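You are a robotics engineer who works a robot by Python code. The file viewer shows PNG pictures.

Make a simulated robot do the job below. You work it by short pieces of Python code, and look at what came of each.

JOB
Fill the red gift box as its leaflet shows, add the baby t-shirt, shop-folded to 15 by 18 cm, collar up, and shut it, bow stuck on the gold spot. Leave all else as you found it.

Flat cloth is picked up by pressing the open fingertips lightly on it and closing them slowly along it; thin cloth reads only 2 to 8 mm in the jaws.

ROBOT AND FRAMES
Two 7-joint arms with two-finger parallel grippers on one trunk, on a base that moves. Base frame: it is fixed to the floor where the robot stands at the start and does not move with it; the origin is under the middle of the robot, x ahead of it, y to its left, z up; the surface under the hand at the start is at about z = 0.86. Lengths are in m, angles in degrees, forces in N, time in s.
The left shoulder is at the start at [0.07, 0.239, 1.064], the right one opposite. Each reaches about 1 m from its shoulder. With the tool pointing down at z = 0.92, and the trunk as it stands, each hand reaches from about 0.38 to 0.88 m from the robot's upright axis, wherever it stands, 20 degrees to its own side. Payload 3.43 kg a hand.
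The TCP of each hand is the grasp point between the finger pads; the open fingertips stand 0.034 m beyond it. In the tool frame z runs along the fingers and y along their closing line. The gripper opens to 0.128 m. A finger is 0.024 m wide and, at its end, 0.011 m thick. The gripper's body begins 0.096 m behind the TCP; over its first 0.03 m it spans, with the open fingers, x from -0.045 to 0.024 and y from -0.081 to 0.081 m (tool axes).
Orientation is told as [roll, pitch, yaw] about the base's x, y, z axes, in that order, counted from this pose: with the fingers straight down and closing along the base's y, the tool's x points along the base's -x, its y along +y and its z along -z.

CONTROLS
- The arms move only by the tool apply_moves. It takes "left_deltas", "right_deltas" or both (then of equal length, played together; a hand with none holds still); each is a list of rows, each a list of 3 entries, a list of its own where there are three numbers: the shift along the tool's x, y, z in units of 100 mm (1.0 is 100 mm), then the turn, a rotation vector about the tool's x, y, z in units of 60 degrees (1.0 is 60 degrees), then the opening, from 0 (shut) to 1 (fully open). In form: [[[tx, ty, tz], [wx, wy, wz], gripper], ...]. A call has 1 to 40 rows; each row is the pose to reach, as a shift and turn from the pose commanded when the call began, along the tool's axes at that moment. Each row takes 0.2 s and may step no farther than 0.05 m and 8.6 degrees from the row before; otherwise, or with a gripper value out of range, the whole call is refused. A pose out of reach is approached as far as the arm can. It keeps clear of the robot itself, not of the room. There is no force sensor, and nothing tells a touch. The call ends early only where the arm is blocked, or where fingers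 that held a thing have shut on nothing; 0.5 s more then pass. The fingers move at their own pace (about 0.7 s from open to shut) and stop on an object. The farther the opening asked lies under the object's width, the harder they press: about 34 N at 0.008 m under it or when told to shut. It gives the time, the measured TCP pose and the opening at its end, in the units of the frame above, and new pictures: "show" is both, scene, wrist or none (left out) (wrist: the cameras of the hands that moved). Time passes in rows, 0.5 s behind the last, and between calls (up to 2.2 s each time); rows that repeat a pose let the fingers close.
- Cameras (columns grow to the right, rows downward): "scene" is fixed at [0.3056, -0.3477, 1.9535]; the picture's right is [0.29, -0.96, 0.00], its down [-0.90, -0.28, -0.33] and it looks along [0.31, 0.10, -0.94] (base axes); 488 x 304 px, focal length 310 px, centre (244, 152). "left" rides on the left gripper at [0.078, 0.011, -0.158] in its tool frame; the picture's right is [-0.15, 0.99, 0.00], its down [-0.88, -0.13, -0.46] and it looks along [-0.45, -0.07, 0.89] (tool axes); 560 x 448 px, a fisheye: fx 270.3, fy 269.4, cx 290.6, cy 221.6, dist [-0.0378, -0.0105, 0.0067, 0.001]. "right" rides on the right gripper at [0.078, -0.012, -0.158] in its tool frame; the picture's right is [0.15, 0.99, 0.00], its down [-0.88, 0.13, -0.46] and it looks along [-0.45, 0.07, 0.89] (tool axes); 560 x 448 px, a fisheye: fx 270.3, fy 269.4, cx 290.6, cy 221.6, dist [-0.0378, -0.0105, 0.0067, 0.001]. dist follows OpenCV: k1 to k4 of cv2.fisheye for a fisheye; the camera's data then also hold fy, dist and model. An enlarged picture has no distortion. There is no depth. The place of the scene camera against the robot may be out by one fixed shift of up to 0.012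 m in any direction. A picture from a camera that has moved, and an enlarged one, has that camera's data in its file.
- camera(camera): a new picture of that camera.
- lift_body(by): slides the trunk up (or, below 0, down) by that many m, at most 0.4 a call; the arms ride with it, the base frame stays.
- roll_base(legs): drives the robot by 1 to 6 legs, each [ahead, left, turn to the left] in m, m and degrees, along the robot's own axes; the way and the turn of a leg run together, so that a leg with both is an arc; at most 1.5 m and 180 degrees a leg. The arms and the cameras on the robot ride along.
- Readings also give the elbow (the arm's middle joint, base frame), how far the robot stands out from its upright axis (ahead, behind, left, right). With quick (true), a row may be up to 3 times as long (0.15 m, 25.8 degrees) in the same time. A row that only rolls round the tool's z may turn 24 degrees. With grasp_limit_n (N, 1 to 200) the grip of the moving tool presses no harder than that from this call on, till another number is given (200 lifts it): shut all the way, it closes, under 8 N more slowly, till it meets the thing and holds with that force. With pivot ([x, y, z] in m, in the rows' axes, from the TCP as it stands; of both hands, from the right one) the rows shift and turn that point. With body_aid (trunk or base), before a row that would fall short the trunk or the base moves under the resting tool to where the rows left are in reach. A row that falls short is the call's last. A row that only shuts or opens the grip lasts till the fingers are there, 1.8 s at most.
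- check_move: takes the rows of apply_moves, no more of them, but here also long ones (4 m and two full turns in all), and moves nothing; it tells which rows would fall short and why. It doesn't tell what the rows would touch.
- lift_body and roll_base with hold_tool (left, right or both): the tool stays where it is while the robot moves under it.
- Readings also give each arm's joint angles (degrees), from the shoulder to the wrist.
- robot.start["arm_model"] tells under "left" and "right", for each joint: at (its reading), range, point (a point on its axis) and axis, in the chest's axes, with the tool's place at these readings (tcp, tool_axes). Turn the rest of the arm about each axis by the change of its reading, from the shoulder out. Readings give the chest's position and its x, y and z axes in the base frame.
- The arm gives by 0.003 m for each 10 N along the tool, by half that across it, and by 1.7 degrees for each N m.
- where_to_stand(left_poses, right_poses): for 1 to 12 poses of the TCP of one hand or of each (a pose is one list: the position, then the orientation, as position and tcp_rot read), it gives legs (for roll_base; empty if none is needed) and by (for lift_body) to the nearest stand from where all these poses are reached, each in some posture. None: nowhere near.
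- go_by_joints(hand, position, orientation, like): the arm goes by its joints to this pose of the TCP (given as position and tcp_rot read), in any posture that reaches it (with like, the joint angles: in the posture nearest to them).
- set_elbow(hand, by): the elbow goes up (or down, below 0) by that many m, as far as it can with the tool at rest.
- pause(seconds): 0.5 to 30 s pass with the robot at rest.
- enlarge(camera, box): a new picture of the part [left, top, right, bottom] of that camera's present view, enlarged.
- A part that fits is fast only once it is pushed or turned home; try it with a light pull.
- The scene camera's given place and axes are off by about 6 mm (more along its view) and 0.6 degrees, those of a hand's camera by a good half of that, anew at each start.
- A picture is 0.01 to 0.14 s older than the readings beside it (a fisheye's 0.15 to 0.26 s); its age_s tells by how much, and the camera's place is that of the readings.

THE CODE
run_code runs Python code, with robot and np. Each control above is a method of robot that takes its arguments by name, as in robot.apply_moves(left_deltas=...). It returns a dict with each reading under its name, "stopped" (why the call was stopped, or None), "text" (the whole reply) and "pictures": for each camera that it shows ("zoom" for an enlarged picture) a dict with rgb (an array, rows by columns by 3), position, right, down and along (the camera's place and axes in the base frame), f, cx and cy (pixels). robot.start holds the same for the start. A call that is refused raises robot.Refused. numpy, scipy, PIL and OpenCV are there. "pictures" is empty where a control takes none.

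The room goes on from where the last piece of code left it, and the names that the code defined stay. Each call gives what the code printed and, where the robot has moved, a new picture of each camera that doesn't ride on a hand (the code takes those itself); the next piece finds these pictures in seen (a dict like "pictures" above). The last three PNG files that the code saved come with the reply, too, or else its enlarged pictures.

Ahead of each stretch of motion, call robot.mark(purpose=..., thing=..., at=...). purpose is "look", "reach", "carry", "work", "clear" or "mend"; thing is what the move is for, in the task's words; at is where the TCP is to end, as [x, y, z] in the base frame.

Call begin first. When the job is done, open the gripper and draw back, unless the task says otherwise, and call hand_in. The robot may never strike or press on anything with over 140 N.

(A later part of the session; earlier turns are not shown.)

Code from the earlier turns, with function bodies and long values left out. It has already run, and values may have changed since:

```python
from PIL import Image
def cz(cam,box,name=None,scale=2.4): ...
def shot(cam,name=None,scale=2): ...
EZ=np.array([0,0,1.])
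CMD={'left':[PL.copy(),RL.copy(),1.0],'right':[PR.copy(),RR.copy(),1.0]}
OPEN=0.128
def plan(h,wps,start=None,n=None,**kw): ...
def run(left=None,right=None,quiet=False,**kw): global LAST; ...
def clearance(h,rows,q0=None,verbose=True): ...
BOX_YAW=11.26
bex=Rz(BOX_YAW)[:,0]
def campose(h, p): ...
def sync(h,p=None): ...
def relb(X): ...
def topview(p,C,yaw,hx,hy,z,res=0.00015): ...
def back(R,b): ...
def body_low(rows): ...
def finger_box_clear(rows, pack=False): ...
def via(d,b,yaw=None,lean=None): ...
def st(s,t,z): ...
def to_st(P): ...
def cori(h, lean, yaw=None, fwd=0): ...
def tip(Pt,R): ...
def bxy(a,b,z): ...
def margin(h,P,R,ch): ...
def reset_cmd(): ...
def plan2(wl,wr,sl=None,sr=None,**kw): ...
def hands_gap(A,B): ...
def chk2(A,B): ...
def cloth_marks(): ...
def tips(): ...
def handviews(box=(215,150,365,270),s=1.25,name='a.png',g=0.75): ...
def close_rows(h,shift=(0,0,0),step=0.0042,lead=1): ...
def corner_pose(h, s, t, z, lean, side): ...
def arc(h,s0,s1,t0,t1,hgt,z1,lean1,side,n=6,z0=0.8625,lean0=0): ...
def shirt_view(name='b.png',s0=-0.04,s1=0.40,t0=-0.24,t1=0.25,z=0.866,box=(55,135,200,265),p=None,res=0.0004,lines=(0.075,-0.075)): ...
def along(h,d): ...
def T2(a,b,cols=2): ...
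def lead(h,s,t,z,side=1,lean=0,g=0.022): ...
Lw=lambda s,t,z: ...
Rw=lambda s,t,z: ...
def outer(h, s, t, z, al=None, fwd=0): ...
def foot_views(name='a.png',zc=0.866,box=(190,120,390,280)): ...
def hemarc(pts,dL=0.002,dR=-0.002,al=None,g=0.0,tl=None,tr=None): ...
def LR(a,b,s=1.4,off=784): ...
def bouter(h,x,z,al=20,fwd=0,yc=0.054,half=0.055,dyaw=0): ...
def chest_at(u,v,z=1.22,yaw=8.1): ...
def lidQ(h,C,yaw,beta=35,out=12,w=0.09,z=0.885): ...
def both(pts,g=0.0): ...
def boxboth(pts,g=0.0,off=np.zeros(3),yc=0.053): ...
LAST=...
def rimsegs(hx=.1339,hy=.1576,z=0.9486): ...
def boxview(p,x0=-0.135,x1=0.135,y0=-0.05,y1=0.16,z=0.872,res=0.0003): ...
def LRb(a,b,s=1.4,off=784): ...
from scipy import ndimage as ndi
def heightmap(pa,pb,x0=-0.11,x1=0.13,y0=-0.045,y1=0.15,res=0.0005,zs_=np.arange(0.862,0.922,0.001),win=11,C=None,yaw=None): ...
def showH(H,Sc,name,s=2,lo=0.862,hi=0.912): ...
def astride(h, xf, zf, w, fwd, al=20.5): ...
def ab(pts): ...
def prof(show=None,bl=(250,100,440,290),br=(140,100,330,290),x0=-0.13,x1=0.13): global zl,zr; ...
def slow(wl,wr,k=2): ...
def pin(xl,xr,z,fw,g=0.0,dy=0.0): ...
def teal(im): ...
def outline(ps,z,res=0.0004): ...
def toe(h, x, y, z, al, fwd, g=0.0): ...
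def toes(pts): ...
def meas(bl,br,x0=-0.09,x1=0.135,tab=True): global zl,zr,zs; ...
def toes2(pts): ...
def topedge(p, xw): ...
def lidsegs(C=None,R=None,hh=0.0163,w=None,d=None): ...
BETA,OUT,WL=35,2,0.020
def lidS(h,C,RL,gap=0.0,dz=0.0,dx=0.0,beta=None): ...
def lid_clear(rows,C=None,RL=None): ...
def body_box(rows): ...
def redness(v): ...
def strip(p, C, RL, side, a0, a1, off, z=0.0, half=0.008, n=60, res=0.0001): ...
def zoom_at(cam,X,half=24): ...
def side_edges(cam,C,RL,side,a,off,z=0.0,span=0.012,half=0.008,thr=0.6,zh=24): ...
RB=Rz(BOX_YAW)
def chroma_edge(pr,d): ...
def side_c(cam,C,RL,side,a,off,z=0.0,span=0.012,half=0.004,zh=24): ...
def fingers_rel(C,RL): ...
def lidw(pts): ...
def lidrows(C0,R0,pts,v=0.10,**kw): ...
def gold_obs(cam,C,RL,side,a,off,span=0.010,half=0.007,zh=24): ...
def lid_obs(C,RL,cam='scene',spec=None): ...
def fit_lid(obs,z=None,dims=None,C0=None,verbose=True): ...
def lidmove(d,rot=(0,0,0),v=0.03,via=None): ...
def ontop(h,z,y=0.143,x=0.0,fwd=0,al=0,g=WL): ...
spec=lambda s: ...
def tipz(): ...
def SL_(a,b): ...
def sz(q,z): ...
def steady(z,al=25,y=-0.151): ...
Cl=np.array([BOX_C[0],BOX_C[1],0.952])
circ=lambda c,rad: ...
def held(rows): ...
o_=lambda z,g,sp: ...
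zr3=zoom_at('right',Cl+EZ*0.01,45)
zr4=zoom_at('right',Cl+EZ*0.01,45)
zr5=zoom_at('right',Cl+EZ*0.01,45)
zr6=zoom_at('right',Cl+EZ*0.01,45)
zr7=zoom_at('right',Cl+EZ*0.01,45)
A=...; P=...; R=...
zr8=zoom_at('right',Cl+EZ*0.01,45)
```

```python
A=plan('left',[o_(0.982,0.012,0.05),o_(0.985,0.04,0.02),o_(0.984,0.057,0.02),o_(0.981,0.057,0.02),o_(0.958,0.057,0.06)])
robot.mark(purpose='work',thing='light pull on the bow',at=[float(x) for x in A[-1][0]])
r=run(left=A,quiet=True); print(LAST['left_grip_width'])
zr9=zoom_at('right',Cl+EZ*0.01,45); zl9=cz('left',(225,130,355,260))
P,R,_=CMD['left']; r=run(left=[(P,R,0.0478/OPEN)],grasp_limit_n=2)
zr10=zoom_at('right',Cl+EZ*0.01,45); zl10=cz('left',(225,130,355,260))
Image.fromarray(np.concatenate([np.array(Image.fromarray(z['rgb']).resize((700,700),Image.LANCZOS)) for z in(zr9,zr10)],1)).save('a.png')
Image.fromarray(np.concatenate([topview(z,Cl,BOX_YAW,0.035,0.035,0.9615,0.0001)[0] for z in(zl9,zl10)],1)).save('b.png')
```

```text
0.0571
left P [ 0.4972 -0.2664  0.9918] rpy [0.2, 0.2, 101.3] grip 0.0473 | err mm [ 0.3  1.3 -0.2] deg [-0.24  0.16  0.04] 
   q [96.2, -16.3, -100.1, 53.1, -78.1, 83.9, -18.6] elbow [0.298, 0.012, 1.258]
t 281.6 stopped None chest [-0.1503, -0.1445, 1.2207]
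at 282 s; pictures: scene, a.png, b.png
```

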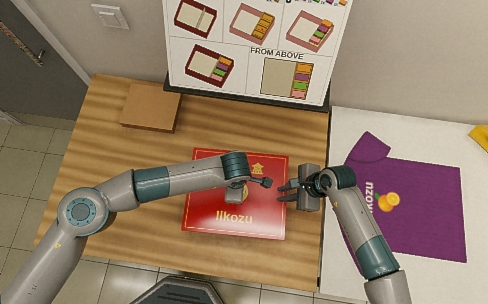

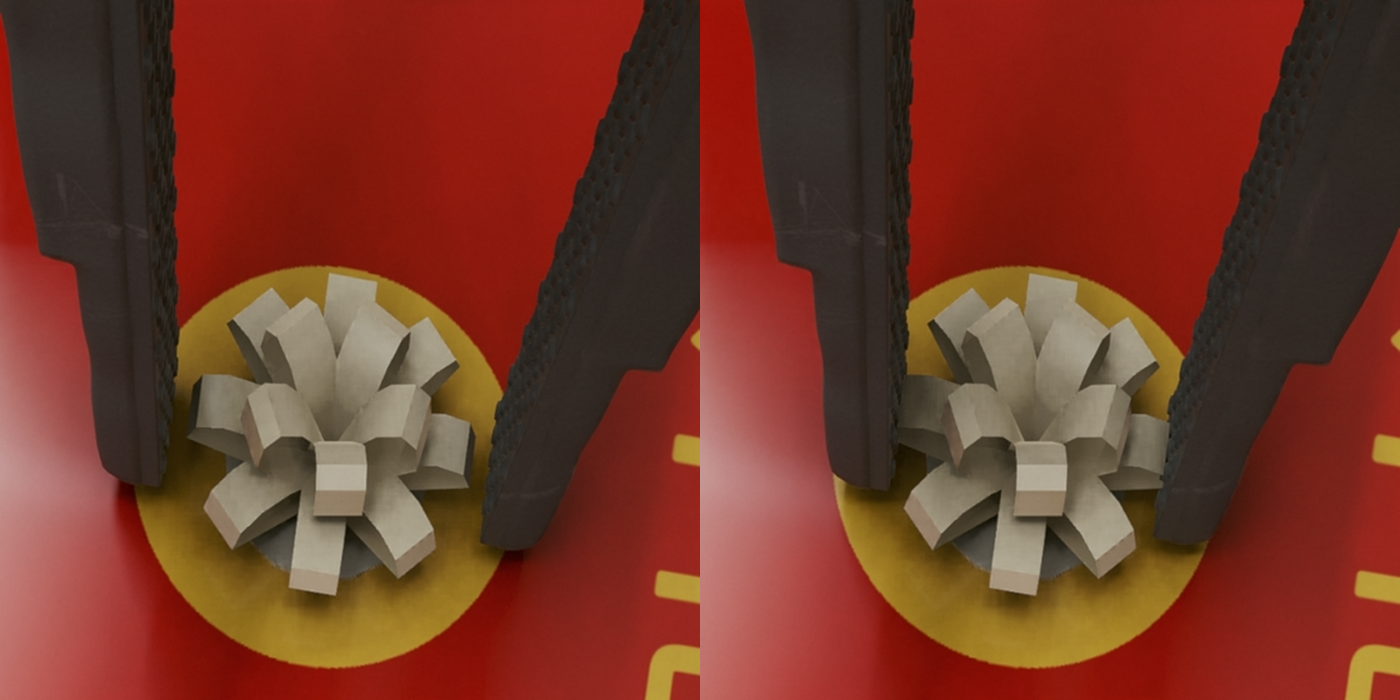

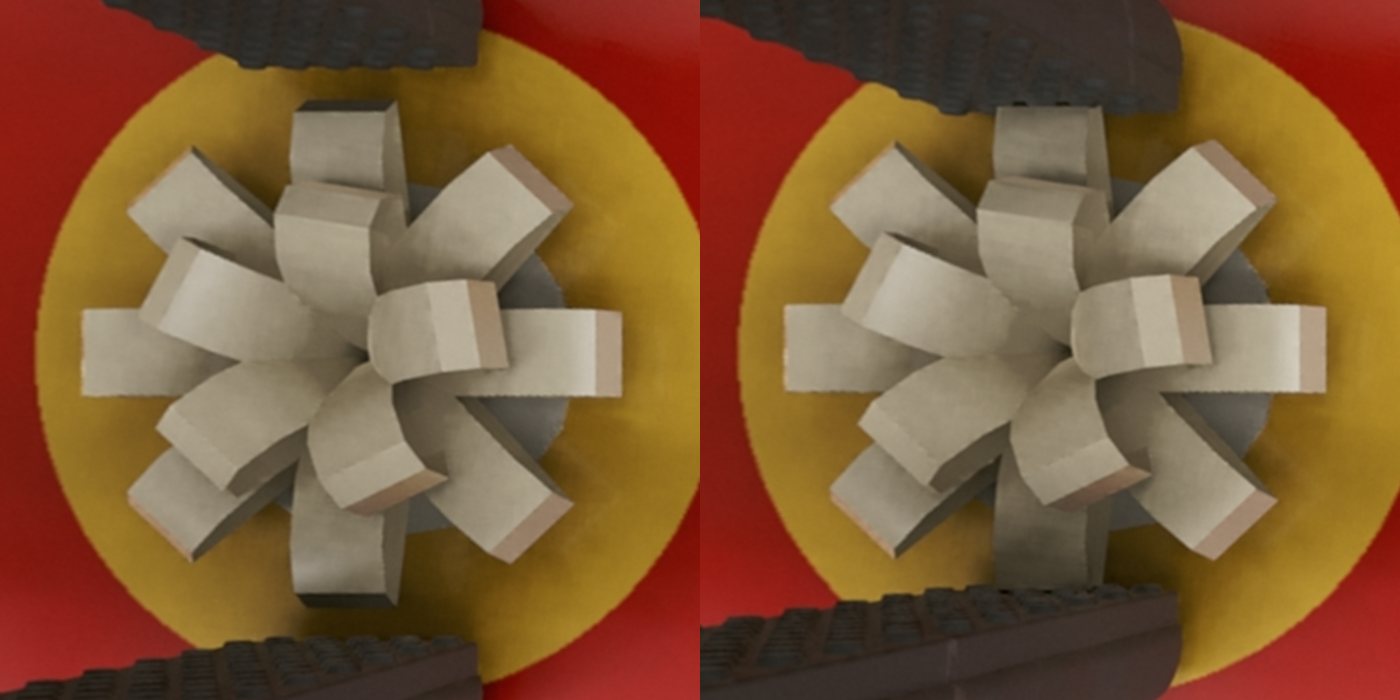

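```python
P,R,_=CMD['left']; r=run(left=[(P,R,0.0445/OPEN)],grasp_limit_n=2,quiet=True); print(LAST['left_grip_width'])
zr11=zoom_at('right',Cl+EZ*0.01,45); zl11=cz('left',(225,130,355,260))
A=plan('left',[o_(0.964,0.0445,0.012)]); A=[(P,R,0.0445/OPEN) for P,R,g in A]
robot.mark(purpose='work',thing='light pull on the bow',at=[float(x) for x in A[-1][0]])
r=run(left=A)
zr12=zoom_at('right',Cl+EZ*0.01,45); zl12=cz('left',(225,130,355,260))
Image.fromarray(np.concatenate([np.array(Image.fromarray(z['rgb']).resize((700,700),Image.LANCZOS)) for z in(zr11,zr12)],1)).save('a.png')
Image.fromarray(np.concatenate([topview(z,Cl,BOX_YAW,0.035,0.035,0.9615,0.0001)[0] for z in(zl11,zl12)],1)).save('b.png')
```

```text
STOPPED t: 283.7
left_position: [0.4969, -0.2663, 0.9919]
left_tcp_rot: [0.2, -0.1, 101.3]
left_grip_width: 0.0451
left_joint angles: [96.2, -16.4, -100.1, 53.1, -78.1, 84.1, -18.5]
left_elbow: [0.297, 0.011, 1.259]
right_position: [0.5287, -0.4175, 0.9887]
right_tcp_rot: [0.0, 24.9, -78.7]
right_grip_width: 0.0211
right_joint angles: [98.4, 57.5, -105.4, 84.8, -61.1, 73.1, -72.1]
right_elbow: [0.249, -0.674, 1.25]
left joints allow a turn about the tool's z of: [150.0, -190.0]
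trunk travel left (down, up): [-0.701, 0.239]
robot x, y, heading: [-0.1551, -0.1396, 8.1]
stands out: [0.71, 0.3, 0.31, 0.66]
chest position: [-0.15, -0.1446, 1.2207]
chest axes: [[0.9899, 0.1415, -0.0043], [-0.1415, 0.9899, 0.0025], [0.0046, -0.0019, 1.0]]
stopped in row 1 (left hand): the held thing left the tool; the commanded pose is now the measured one
0.0451
left P [ 0.4973 -0.2664  0.998 ] rpy [0.4, 0.1, 101.3] grip 0.0442 | err mm [0.4 1.3 0. ] deg [-0.18  0.37  0.04] 
   q [96.6, -16.3, -99.7, 52.8, -77.7, 84.5, -18.8] elbow [0.297, 0.011, 1.262]
t 285.7 stopped None chest [-0.1501, -0.1448, 1.2207]
at 286 s; pictures: scene, a.png, b.png
```

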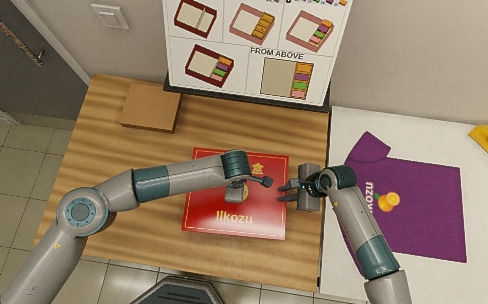

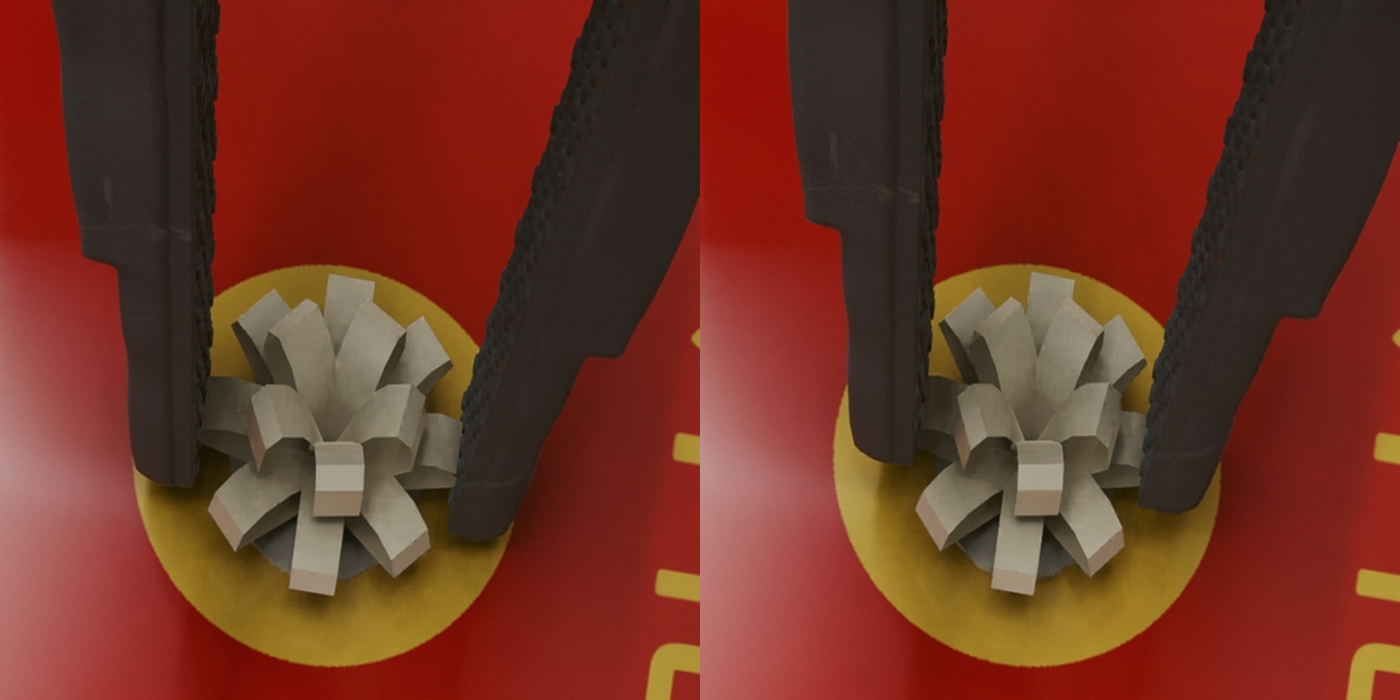

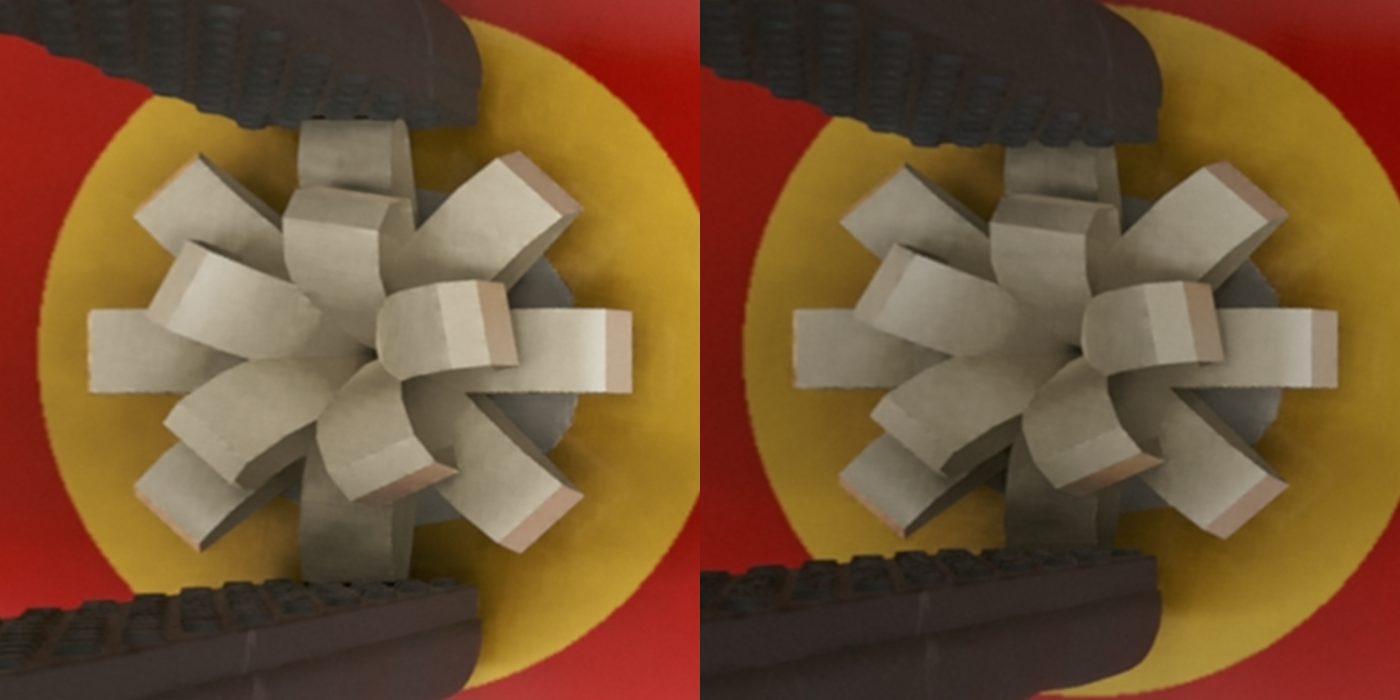

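```python
sync('left')
wl=[o_(0.9645,0.058,0.02),o_(0.972,0.066,0.04),o_(1.005,0.075,0.12),ontop('left',1.055,y=0.10,x=-0.07,g=0.10),ontop('left',1.07,y=0.26,x=-0.16,g=0.128)]
Pq,Rq,_=steady(1.07,al=14,y=-0.23)
wr=[(*steady(0.9505)[:2],WL),(*steady(0.957)[:2],WL,0.05),(*steady(0.99,y=-0.16)[:2],0.04,0.12),(steady(1.045,al=20,y=-0.19)[0]-bex*0.055,steady(1.045,al=20)[1],0.09),(Pq-bex*0.13,Rq,0.128)]
A,B=plan2(wl,wr,v=0.2)
ok=chk2(A,B); o=clearance('right',B); o=clearance('left',A)
if ok:
    robot.mark(purpose='clear',thing='the shut gift box with its bow',at=[float(x) for x in A[-1][0]])
    r=run(left=A,right=B,grasp_limit_n=200)
    zs=cz('scene',(165,130,315,260),'b.png',2.6)
    shot('scene','c.png',2.4)
    zr=zoom_at('right',Cl+EZ*0.01,95); zl=zoom_at('left',Cl+EZ*0.01,95)
    Image.fromarray(np.concatenate([np.array(Image.fromarray(z['rgb']).resize((760,760),Image.LANCZOS)) for z in(zl,zr)],1)).save('a.png')
```

```text
sync left [0.3 0.8 0. ] reading-cam [ 0.2  0.5 -0. ]
rows 13 gap 0.023 box 0.04 0.004
every row is in reach
shelf clearance hand 0.102 arm 0.152; worst ik err 0.000 q end [ 116.   74. -104.  104.  -68.   92.  -62.]
shelf clearance hand 0.113 arm 0.162; worst ik err 0.000 q end [110.  23. -94. 119. -71.  85.   8.]
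left P [ 0.2888 -0.0434  1.1044] rpy [-0.1, -0.2, 101.3] grip 0.1279 | err mm [-0.6  0.1  0.4] deg [ 0.22 -0.06  0.04] 
   q [110.3, 22.7, -93.1, 120.0, -71.6, 85.0, 9.2] elbow [0.24, 0.292, 1.362]
right P [ 0.4151 -0.5137  1.1073] rpy [0.1, 14.0, -78.9] grip 0.1279 | err mm [1.3 1.2 1.4] deg [ 0.02 -0.1  -0.18] 
   q [115.6, 73.9, -103.2, 104.3, -68.3, 92.5, -61.4] elbow [0.141, -0.749, 1.28]
t 289.0 stopped None chest [-0.1508, -0.144, 1.2215]
at 289 s; pictures: scene, b.png, c.png, a.png
```

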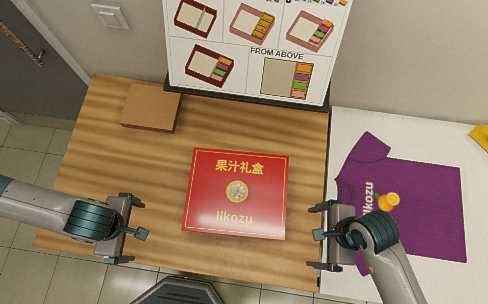

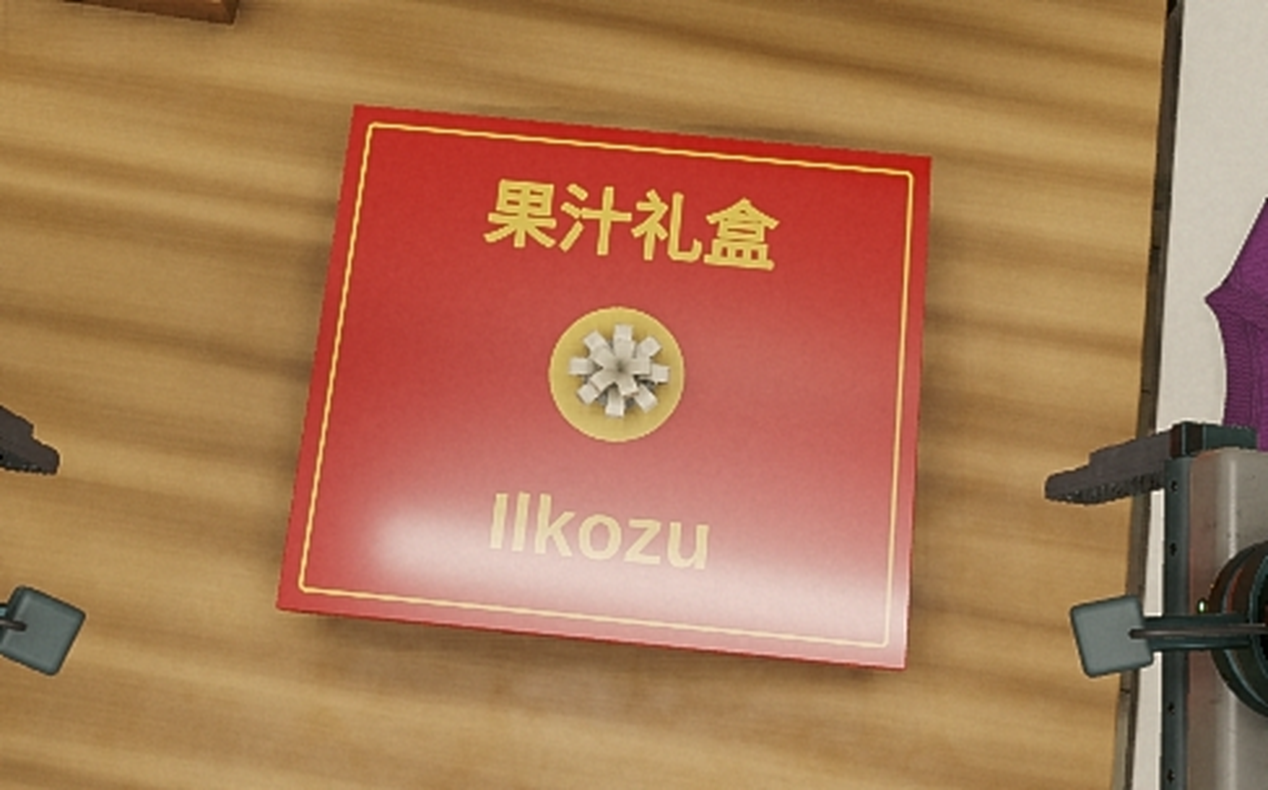

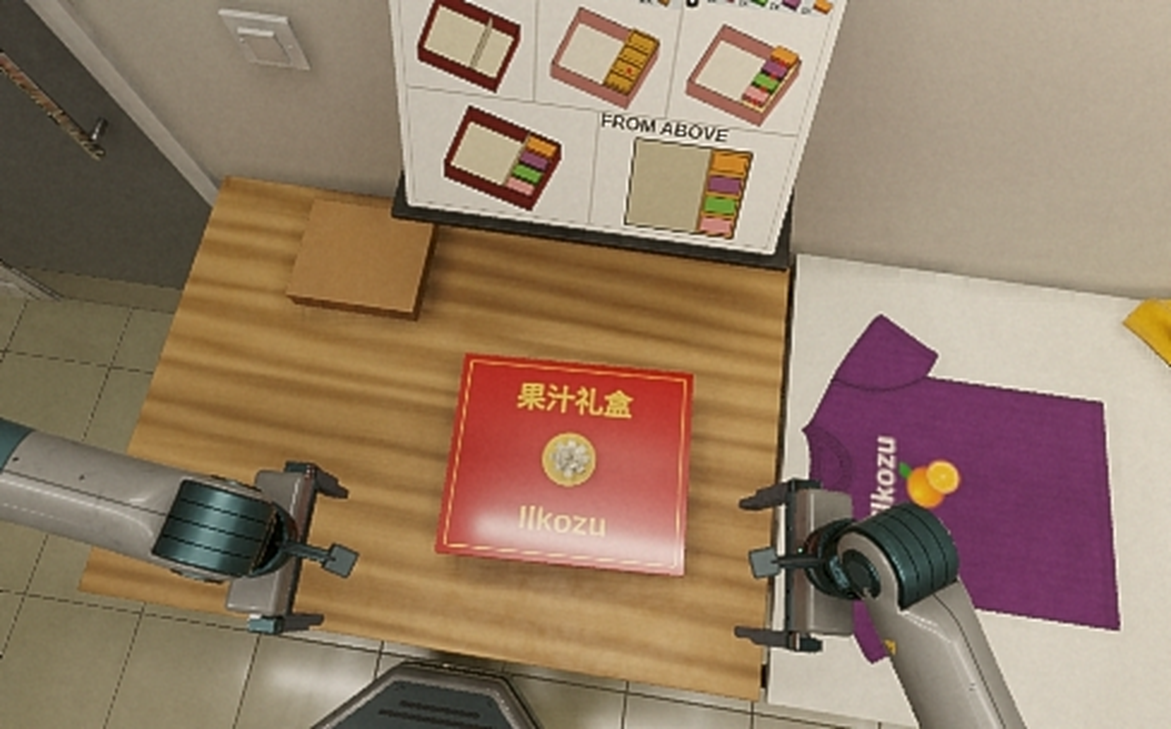

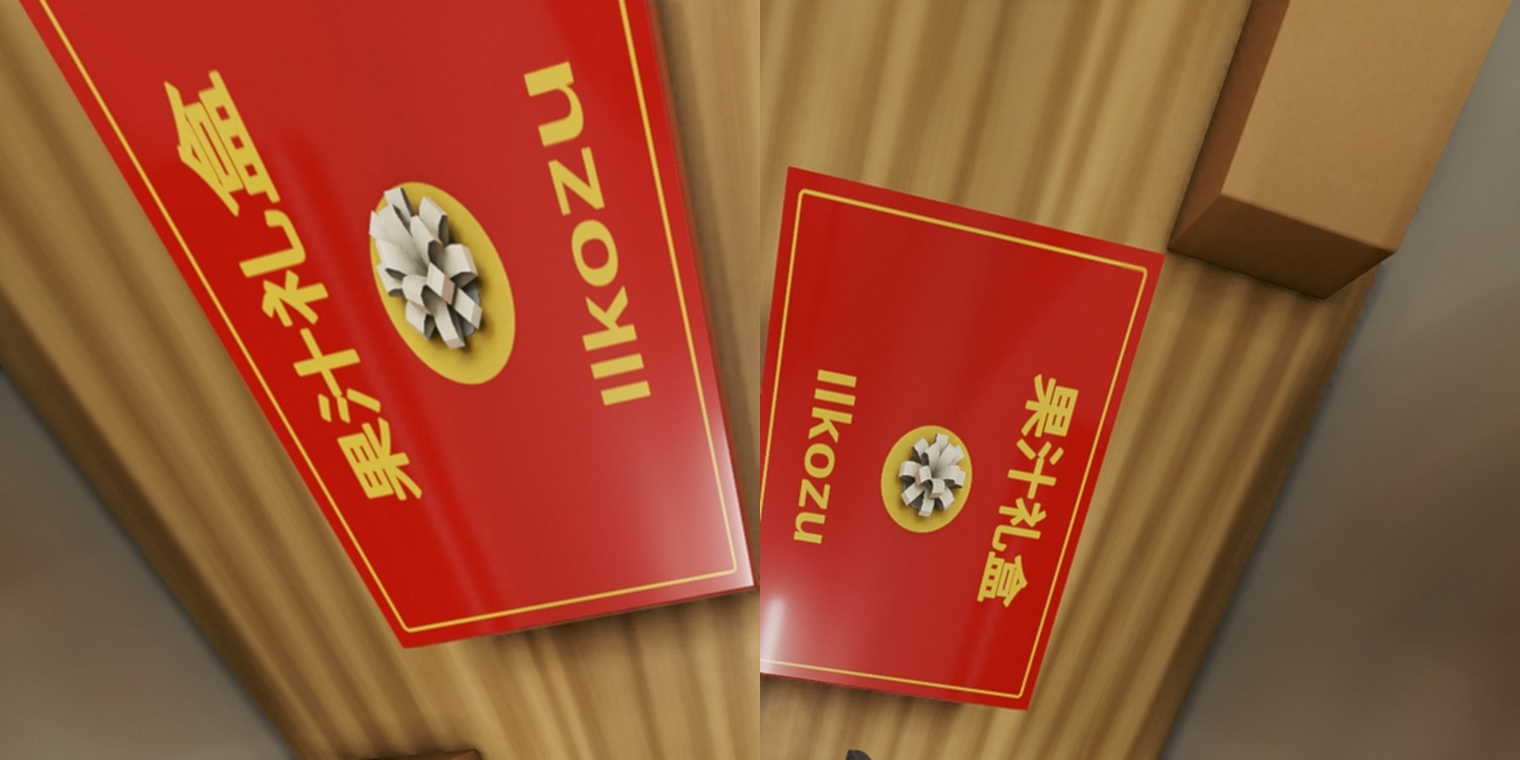

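```python
obs=lid_obs(Cl,RB); fit_lid(obs,z=0.952)
zs=zoom_at('scene',Cl+EZ*0.01,14); im,xs,ys=topview(zs,Cl,BOX_YAW,0.04,0.04,0.9615,0.0001)
f=im.astype(float); white=ndi.binary_opening((f[...,2]>0.72*f[...,1])&(f[...,1]>0.8*f[...,0]),iterations=5); i,j=np.nonzero(white)
print('bow x',round(xs[i].min()*1000,1),round(xs[i].max()*1000,1),'y',round(ys[j].min()*1000,1),round(ys[j].max()*1000,1))
Image.fromarray(im).save('a.png')
```

```text
lid centre [  0.3  -0.4 952. ] roll,pitch,yaw [ 0.07 -0.04  0.23] gold half [127.32 151.35] res [-0.  0. -0. -0.  0. -0. -0.  0. -0.  0.  0. -0.  0. -0. -0.  0.  0. -0.]
bow x -25.6 25.1 y -29.1 25.1
at 289 s; pictures: a.png
```

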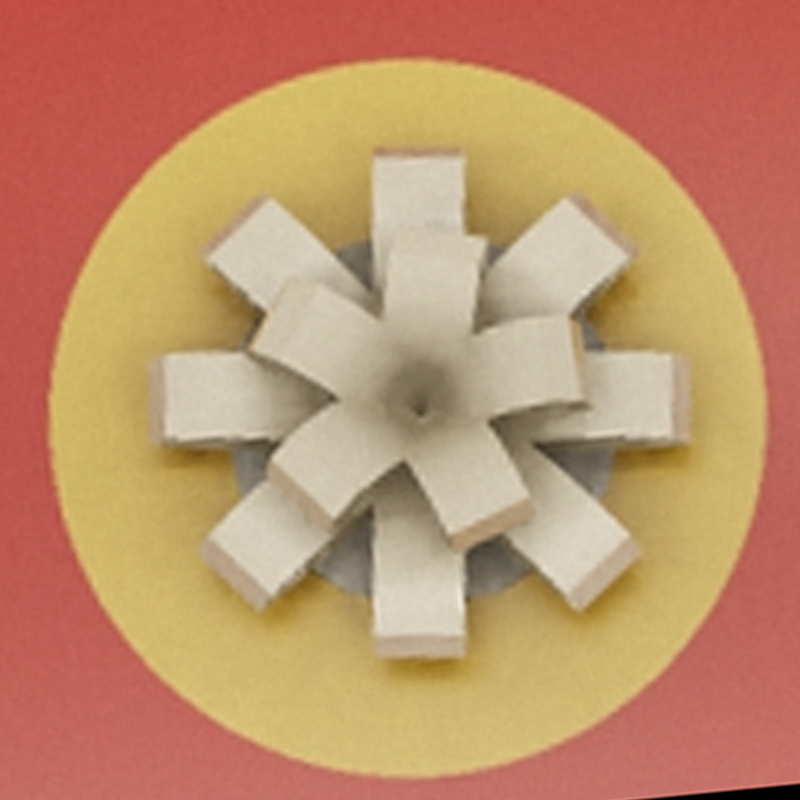

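Request:
hand_in()

```text
Handed in.
```

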